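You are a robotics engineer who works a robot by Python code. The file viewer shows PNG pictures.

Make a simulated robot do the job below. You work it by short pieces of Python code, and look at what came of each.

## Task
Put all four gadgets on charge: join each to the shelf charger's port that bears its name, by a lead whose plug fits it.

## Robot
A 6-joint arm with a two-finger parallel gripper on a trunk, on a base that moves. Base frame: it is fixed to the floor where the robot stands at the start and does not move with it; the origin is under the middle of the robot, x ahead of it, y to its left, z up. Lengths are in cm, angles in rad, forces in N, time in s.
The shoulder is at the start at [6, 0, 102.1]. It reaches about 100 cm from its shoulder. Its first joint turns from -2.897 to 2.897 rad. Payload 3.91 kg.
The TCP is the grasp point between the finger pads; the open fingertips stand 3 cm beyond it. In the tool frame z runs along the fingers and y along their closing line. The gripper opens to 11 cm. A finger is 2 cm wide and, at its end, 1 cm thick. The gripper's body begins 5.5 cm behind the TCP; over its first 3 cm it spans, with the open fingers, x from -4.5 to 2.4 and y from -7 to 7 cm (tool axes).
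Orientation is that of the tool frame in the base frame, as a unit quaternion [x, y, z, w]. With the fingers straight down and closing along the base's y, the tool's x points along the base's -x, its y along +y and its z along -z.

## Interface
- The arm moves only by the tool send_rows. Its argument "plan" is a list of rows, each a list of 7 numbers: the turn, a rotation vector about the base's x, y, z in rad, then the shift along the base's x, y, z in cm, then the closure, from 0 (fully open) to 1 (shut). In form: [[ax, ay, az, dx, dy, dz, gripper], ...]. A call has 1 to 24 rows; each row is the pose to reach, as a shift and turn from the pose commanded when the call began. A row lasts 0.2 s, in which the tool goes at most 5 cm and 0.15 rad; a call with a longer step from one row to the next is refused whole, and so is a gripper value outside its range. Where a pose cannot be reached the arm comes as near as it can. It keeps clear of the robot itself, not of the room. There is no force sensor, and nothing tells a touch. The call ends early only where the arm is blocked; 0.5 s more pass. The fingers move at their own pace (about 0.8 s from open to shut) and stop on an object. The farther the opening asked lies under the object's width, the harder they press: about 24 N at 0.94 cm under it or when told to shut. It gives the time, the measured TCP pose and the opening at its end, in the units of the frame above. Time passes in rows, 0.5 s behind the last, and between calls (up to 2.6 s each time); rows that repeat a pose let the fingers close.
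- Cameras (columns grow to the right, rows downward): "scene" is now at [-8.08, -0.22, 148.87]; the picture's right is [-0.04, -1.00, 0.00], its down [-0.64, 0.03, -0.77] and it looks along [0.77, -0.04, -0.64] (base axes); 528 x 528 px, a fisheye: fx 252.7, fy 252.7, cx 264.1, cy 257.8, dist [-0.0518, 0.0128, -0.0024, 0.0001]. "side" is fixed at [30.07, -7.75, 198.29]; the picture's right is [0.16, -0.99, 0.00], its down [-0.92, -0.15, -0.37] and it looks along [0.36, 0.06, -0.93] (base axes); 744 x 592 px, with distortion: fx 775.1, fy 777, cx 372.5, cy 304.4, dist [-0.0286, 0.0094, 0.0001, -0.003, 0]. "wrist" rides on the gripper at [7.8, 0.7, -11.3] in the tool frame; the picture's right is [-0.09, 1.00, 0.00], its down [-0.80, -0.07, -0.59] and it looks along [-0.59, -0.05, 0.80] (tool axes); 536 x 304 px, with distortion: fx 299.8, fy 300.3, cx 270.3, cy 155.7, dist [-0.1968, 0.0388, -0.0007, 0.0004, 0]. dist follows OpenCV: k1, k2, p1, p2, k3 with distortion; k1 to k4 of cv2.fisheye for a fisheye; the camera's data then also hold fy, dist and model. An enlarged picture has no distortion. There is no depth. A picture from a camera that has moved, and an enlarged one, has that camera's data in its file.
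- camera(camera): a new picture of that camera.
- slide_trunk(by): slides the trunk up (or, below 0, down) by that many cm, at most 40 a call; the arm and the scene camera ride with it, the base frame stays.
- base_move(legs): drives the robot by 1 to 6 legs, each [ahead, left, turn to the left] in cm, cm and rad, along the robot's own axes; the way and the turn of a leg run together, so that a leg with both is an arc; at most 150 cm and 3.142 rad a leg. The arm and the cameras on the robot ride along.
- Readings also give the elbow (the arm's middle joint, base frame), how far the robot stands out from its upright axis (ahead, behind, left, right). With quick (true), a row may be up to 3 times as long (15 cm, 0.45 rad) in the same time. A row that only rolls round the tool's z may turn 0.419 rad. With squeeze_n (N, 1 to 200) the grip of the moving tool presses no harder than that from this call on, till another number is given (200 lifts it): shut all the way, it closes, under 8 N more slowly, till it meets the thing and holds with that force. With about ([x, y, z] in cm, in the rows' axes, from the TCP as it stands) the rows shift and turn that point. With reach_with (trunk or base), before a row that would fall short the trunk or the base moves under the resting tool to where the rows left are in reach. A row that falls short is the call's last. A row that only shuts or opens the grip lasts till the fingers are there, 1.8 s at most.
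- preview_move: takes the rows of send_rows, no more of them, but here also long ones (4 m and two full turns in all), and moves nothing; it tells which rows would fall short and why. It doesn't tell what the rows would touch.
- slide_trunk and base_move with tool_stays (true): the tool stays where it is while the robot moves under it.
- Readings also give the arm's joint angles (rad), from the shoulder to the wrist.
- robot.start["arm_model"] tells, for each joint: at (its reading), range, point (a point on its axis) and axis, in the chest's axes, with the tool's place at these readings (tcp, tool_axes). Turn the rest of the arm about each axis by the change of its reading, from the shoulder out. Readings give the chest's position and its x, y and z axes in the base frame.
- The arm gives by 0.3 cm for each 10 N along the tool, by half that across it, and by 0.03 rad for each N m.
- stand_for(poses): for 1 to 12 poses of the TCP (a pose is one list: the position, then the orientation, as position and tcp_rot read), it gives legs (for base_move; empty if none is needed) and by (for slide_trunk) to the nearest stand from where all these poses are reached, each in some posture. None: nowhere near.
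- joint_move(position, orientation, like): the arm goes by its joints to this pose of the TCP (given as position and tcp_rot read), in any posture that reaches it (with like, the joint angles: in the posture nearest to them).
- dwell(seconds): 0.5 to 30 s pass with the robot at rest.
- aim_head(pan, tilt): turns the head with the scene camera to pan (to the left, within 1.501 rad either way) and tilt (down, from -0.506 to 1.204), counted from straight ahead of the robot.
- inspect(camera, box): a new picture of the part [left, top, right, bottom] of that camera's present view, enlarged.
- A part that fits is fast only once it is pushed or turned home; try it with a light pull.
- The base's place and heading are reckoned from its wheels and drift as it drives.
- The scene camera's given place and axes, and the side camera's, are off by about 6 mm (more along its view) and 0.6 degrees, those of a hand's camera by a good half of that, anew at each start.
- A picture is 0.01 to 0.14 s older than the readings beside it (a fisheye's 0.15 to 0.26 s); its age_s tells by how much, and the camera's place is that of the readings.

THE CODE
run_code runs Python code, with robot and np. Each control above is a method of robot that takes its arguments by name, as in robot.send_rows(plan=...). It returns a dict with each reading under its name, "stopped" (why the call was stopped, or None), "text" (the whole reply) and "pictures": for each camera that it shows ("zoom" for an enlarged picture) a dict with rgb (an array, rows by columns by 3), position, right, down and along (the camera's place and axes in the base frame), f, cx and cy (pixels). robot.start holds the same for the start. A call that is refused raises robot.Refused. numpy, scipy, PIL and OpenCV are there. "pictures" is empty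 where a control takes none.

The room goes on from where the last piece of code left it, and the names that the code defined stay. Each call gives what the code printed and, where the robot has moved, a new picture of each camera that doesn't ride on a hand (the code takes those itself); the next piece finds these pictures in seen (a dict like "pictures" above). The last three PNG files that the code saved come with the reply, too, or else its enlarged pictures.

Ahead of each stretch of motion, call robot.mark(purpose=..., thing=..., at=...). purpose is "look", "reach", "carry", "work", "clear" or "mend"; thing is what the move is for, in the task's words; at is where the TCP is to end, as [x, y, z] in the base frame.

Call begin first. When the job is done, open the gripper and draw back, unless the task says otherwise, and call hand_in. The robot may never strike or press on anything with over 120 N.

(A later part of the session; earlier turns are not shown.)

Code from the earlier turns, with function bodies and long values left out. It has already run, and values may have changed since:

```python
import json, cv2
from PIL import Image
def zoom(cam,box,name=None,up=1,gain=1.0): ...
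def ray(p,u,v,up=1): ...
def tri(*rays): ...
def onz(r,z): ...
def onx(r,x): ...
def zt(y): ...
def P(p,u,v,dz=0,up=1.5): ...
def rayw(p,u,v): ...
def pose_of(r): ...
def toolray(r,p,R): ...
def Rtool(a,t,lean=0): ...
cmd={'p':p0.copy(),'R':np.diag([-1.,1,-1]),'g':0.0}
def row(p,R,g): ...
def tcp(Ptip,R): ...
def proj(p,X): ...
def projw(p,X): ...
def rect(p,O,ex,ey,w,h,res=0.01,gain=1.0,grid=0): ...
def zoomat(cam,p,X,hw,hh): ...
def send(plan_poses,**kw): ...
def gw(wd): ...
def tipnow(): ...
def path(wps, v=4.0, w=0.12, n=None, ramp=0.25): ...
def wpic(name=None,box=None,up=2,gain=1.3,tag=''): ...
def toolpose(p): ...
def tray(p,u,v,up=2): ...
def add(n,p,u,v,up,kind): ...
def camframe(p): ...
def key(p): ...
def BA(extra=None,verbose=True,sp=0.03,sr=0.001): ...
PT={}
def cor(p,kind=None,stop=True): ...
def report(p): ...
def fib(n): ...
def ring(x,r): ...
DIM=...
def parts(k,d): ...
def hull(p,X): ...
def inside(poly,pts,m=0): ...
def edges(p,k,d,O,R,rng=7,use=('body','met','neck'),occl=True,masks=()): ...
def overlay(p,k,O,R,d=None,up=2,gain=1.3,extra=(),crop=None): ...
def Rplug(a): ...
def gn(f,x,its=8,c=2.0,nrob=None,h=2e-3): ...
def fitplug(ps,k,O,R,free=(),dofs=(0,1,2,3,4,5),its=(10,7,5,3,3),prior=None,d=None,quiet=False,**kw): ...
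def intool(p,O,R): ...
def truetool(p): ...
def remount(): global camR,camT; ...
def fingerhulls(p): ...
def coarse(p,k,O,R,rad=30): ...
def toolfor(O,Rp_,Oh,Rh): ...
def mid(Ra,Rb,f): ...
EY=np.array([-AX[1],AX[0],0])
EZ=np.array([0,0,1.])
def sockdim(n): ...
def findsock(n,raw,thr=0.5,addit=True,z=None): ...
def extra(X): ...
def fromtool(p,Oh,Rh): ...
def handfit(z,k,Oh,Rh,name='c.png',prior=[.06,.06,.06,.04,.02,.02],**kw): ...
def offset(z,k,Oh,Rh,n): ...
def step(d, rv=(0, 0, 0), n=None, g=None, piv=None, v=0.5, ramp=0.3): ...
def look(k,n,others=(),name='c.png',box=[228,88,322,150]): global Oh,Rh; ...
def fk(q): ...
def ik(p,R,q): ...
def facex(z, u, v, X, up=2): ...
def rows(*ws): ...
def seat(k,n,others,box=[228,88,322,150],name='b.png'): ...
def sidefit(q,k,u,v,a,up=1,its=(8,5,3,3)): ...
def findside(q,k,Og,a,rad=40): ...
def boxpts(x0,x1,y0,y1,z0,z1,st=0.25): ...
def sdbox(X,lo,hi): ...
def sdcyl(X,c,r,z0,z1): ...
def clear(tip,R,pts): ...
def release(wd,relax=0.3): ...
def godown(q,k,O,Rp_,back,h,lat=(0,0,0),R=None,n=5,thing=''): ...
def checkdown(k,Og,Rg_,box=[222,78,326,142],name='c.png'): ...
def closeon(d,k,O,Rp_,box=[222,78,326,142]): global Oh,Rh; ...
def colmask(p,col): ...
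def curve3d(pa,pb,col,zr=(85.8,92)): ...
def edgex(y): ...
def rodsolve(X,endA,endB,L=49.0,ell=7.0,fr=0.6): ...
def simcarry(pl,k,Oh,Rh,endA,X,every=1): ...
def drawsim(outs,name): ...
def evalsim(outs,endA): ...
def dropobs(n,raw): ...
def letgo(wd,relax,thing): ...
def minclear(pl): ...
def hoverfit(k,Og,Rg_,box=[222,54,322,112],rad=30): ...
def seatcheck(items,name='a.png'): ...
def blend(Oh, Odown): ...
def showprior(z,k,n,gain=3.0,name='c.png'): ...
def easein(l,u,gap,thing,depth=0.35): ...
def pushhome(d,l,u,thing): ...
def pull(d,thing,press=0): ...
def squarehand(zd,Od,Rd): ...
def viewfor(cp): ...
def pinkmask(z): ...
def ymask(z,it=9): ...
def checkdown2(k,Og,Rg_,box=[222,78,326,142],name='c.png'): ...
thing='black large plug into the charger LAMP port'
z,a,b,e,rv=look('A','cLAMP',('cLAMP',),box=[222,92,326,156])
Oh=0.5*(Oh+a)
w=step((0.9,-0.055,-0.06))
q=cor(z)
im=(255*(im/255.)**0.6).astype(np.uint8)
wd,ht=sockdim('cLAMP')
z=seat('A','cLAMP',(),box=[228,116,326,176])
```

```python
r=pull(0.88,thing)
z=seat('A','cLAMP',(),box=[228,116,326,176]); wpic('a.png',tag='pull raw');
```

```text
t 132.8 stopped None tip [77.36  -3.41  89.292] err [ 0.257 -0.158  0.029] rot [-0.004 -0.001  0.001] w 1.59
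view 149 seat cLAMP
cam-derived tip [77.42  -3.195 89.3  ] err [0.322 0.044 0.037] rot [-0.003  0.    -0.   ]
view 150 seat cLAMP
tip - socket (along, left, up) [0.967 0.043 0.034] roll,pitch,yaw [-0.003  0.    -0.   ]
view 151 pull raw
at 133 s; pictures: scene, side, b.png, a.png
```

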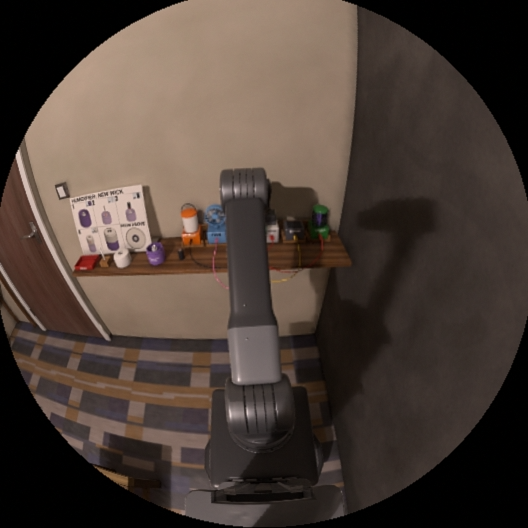

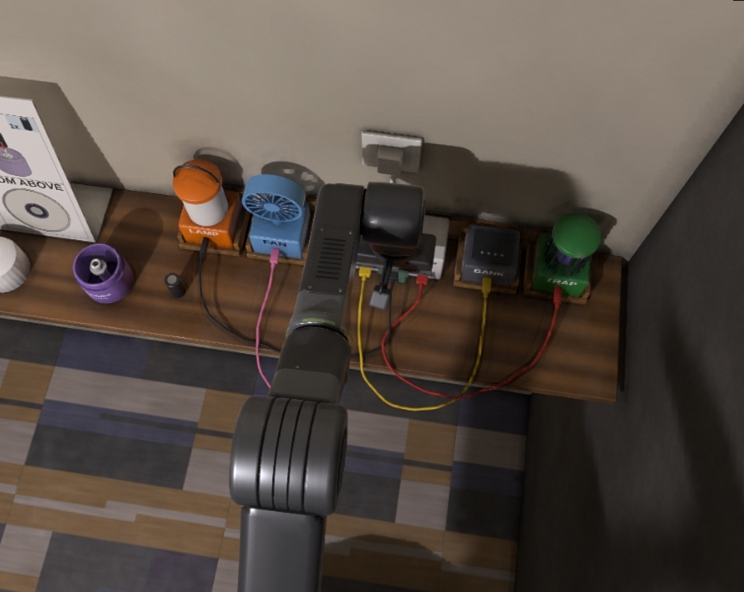

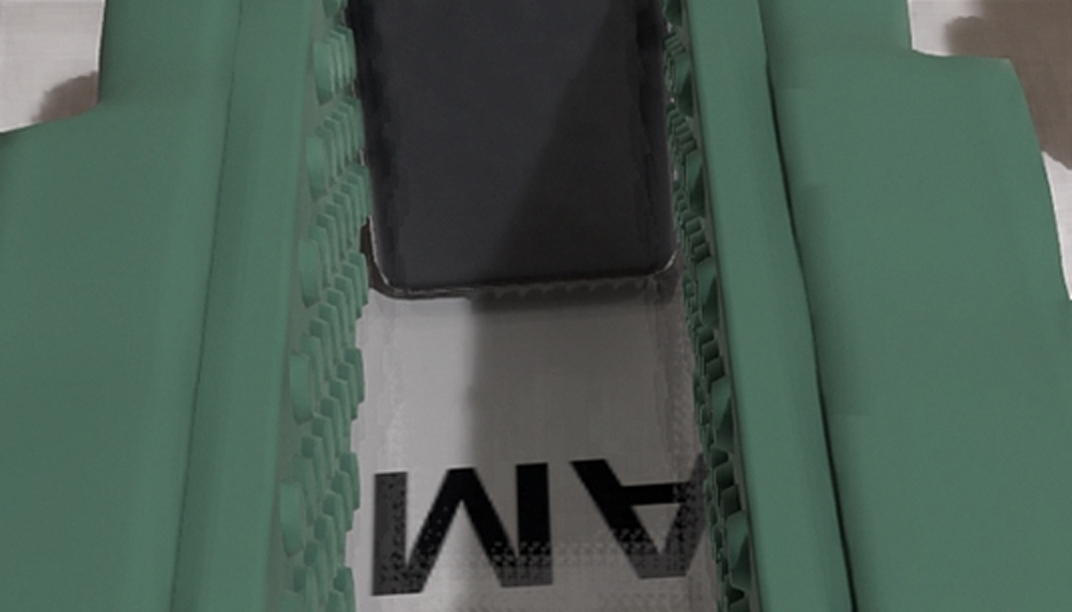

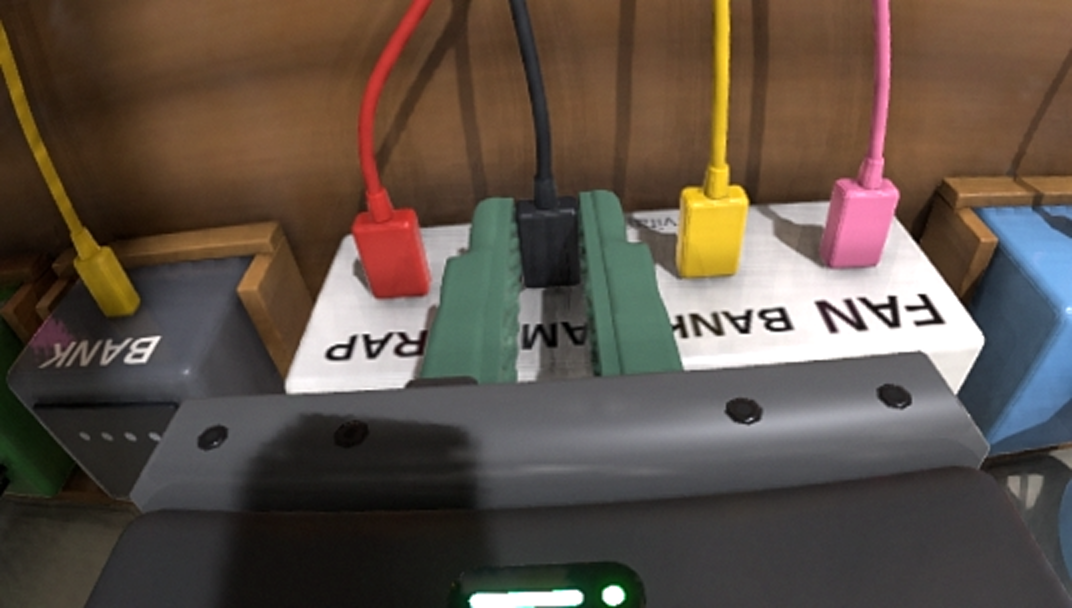

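```python
r=letgo(2.5,0.28,thing)
t0=tipnow();R0=cmd['R'].copy()
E=np.array([52.,-3.2,103.])
wps=[(t0+[-0.7,0,4.0],R0,gw(2.5)),(t0+[-5.0,0,9.0],R0,gw(4.0)),(E,R0,0.0)]
pl=path(wps,v=4.2,w=0.135,ramp=0.3)
print(len(pl),minclear(pl));print(np.round([np.r_[a+3*b[:,2],c] for a,b,c in pl],2))
assert minclear(pl)>0.5
robot.mark(purpose='clear',thing='the charger and its leads',at=list(tcp(E,R0)))
r=send(pl)
zf=zoom('side',[160,150,640,450],'b.png',2,1.3)
```

```text
t 133.9 stopped None tip [77.45  -3.39  89.332] err [ 0.067 -0.143  0.069] rot [-0.004 -0.001  0.001] w 2.52
11 9
[[ 77.35  -3.23  89.93   0.77]
 [ 77.06  -3.23  91.82   0.77]
 [ 76.06  -3.23  94.63   0.74]
 [ 73.16  -3.23  97.78   0.66]
 [ 69.95  -3.23  99.41   0.54]
 [ 66.45  -3.23 100.75   0.42]
 [ 62.59  -3.22 101.83   0.29]
 [ 58.41  -3.21 102.59   0.17]
 [ 54.94  -3.21 102.92   0.08]
 [ 52.75  -3.2  102.99   0.02]
 [ 52.    -3.2  103.     0.  ]]
t 136.6 stopped None tip [ 52.052  -3.283 103.143] err [ 0.035 -0.077  0.142] rot [-0.002 -0.005  0.001] w 10.83
at 137 s; pictures: scene, side, b.png
```

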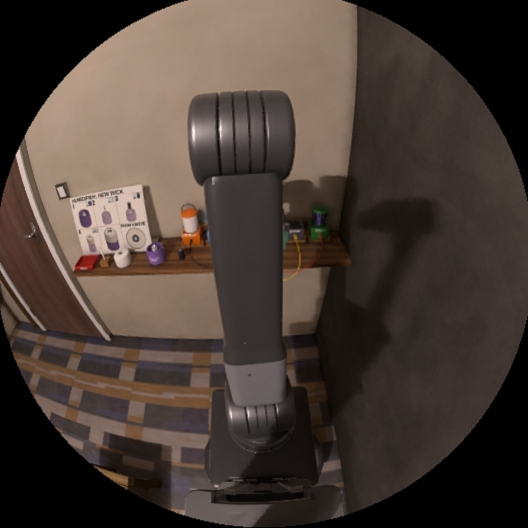

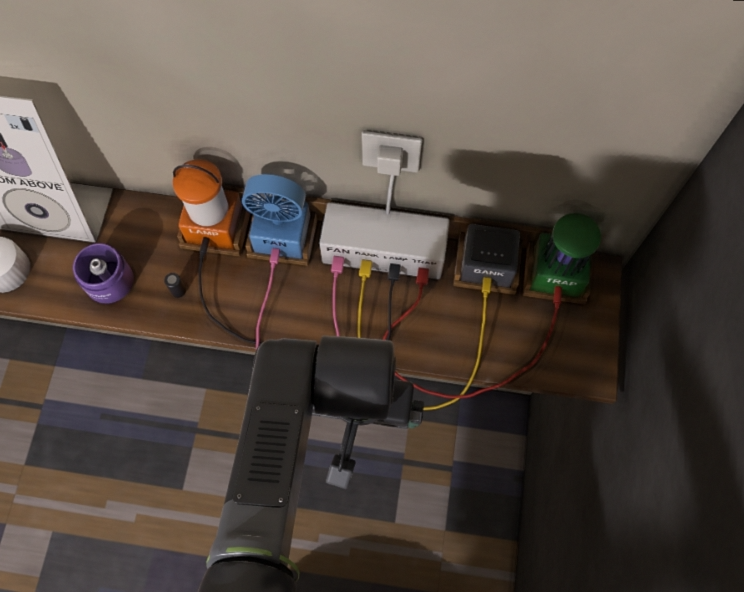

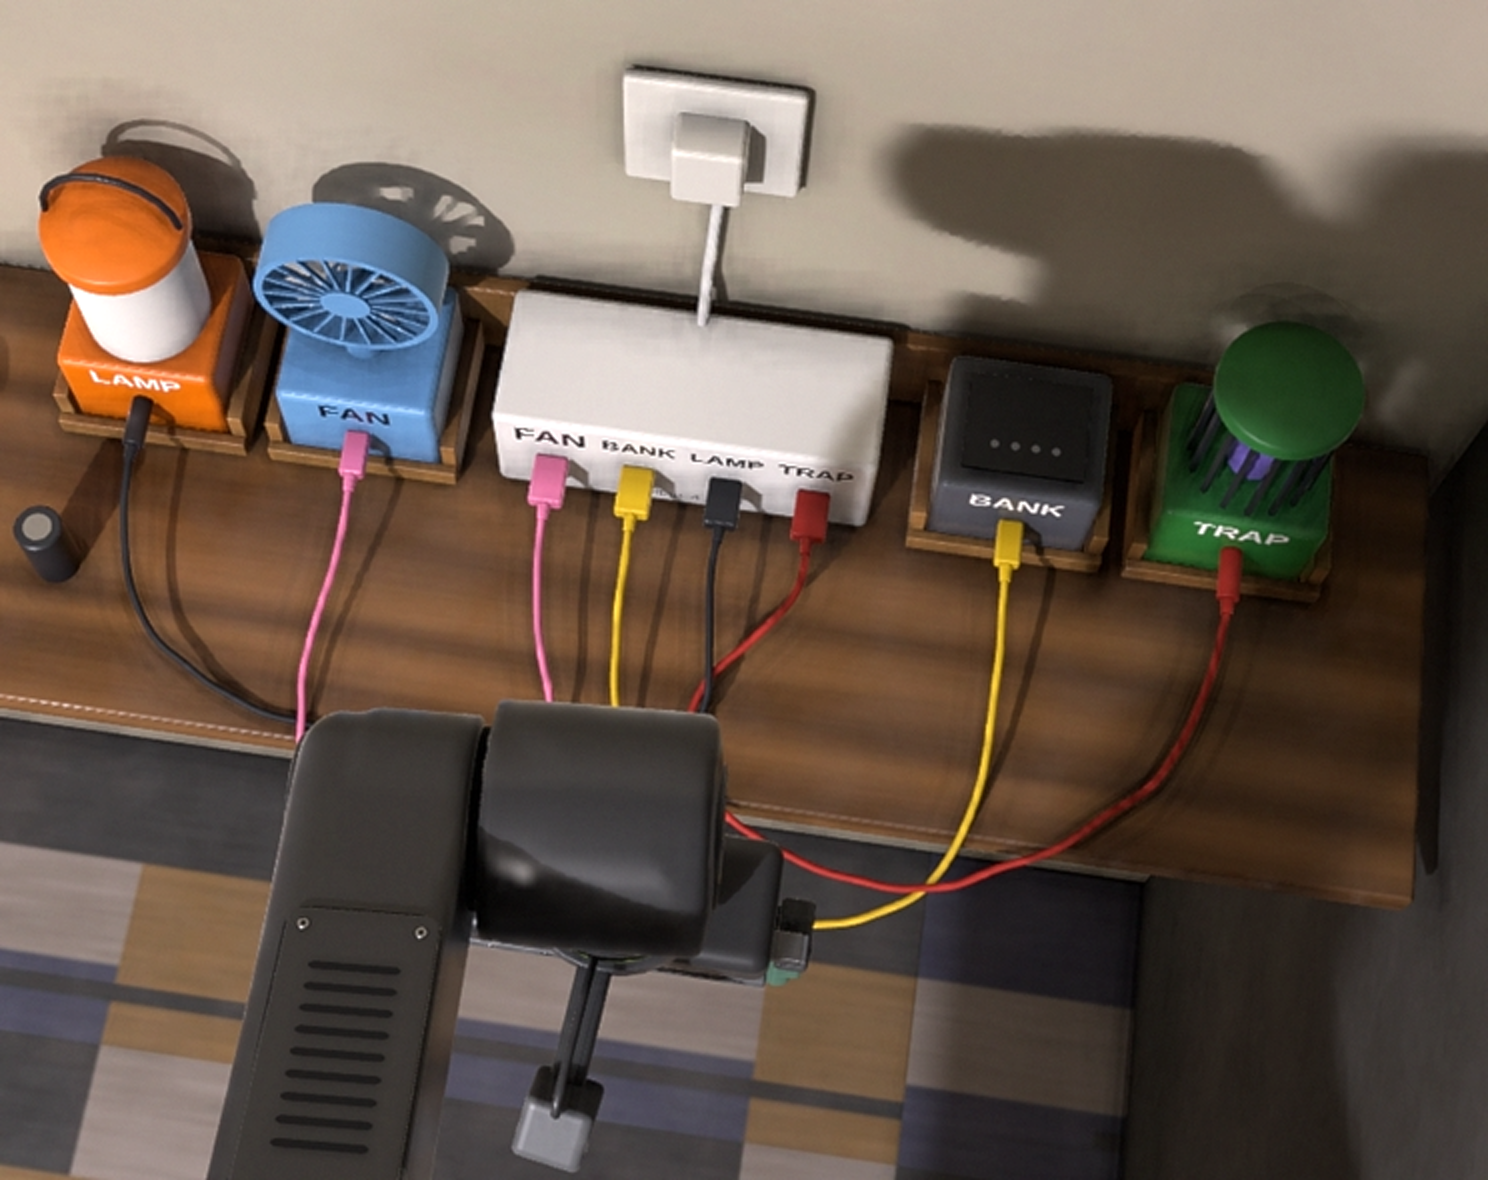

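```python
print({k:(round(v['L'],2),round(v['W'],2),round(v['H'],2)) for k,v in DIM.items()})
ks=list(DIM.keys());print(ks)
seatcheck([('cFAN','A'),('cBANK','A'),('cLAMP','A'),('cTRAP','A')],'a.png')
kc=[k for k in ks if k not in('A','B')];print(kc)
s0=robot.start['pictures']['side']['rgb'];s1=robot.camera(camera='side')['pictures']['side']['rgb']
Image.fromarray(np.vstack([cv2.resize(x[90:440],None,fx=1.6,fy=1.6,interpolation=cv2.INTER_CUBIC) for x in(s0,s1)])).save('c.png')
wpic('b.png',tag='final raw');
```

```text
{'C': (2.4, 1.25, 0.8), 'A': (2.6, 1.7, 0.9), 'B': (2.6, 1.1, 1.1)}
['C', 'A', 'B']
cFAN body front - socket plane [ 0.055 -0.039  0.   ] yaw 0.003
cBANK body front - socket plane [0.066 0.011 0.   ] yaw -0.0
cLAMP body front - socket plane [ 0.073 -0.015  0.   ] yaw -0.001
cTRAP body front - socket plane [ 0.01 -0.    0.  ] yaw -0.001
['C']
view 152 final raw
at 137 s; pictures: a.png, c.png, b.png
```

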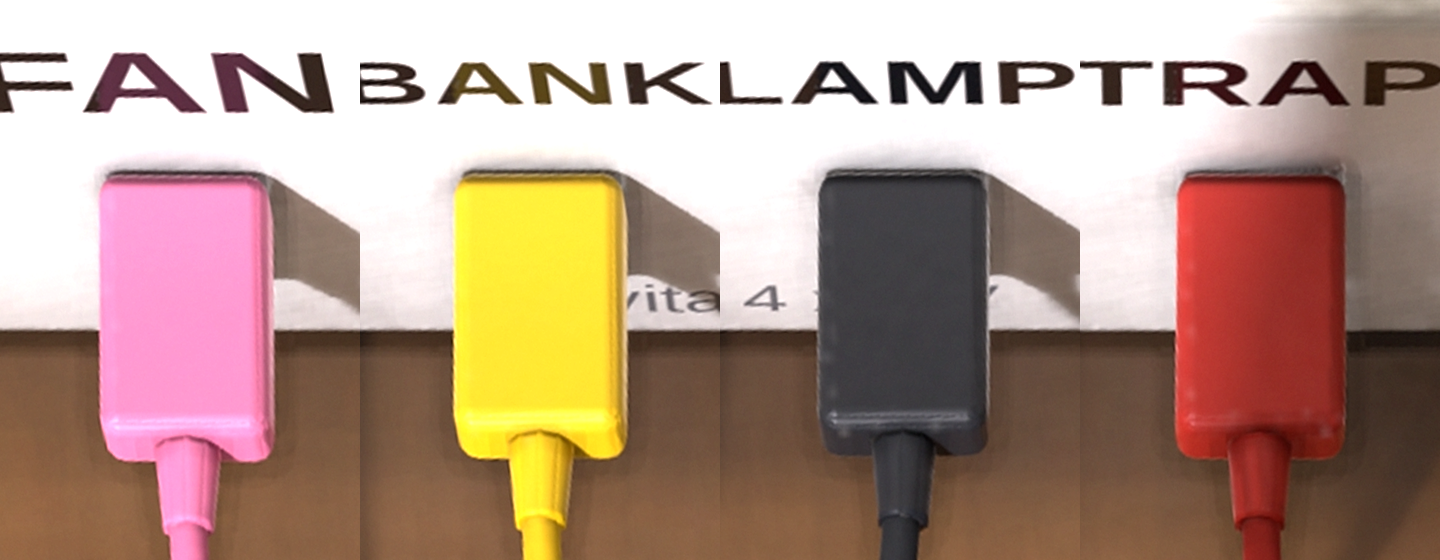

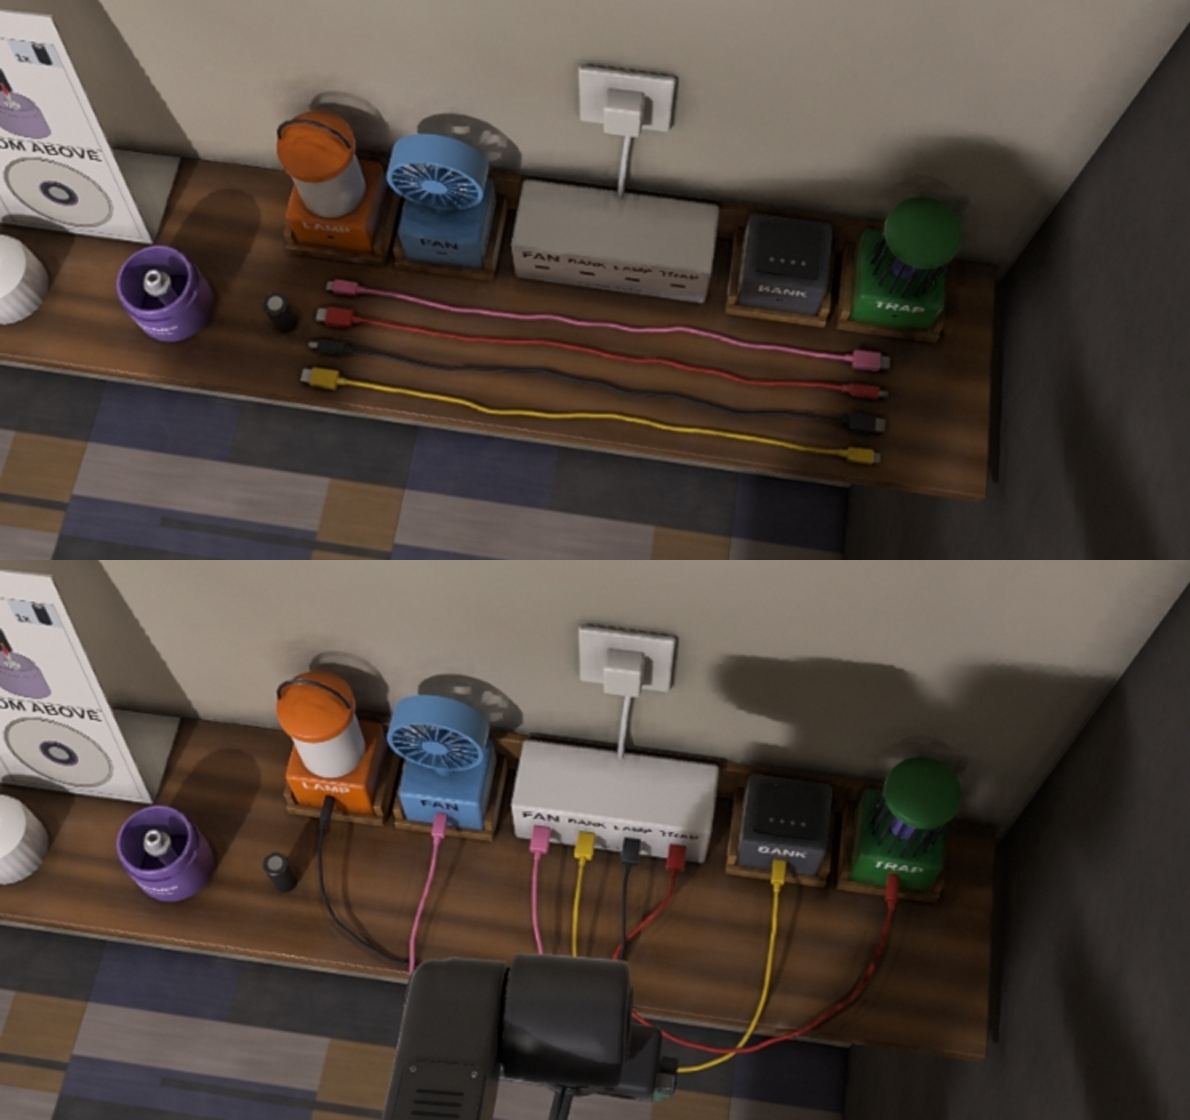

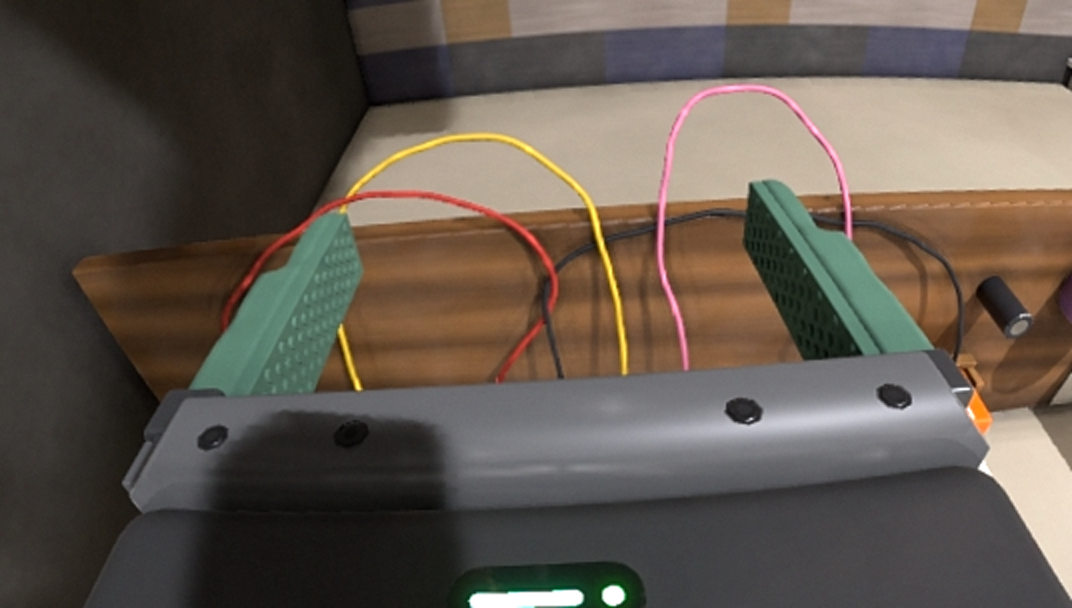

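```python
seatcheck([('gLAMP','B'),('gFAN','C'),('gBANK','C'),('gTRAP','B')],'a.png')
```

```text
gLAMP body front - socket plane [0.017 0.025 0.   ] yaw 0.002
gFAN body front - socket plane [-0.045 -0.086  0.   ] yaw 0.015
gBANK body front - socket plane [-0.133  0.02   0.   ] yaw 0.0
gTRAP body front - socket plane [0.037 0.139 0.   ] yaw 0.0
at 137 s; pictures: a.png
```

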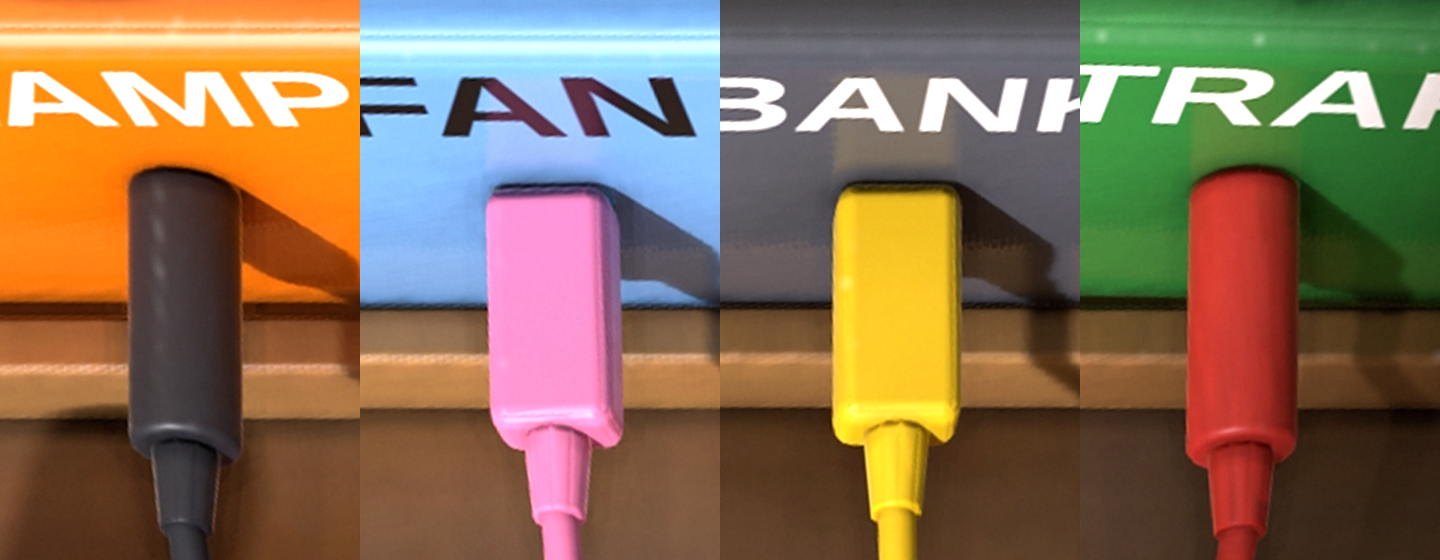

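Request:
hand_in()

```text
Handed in.
```

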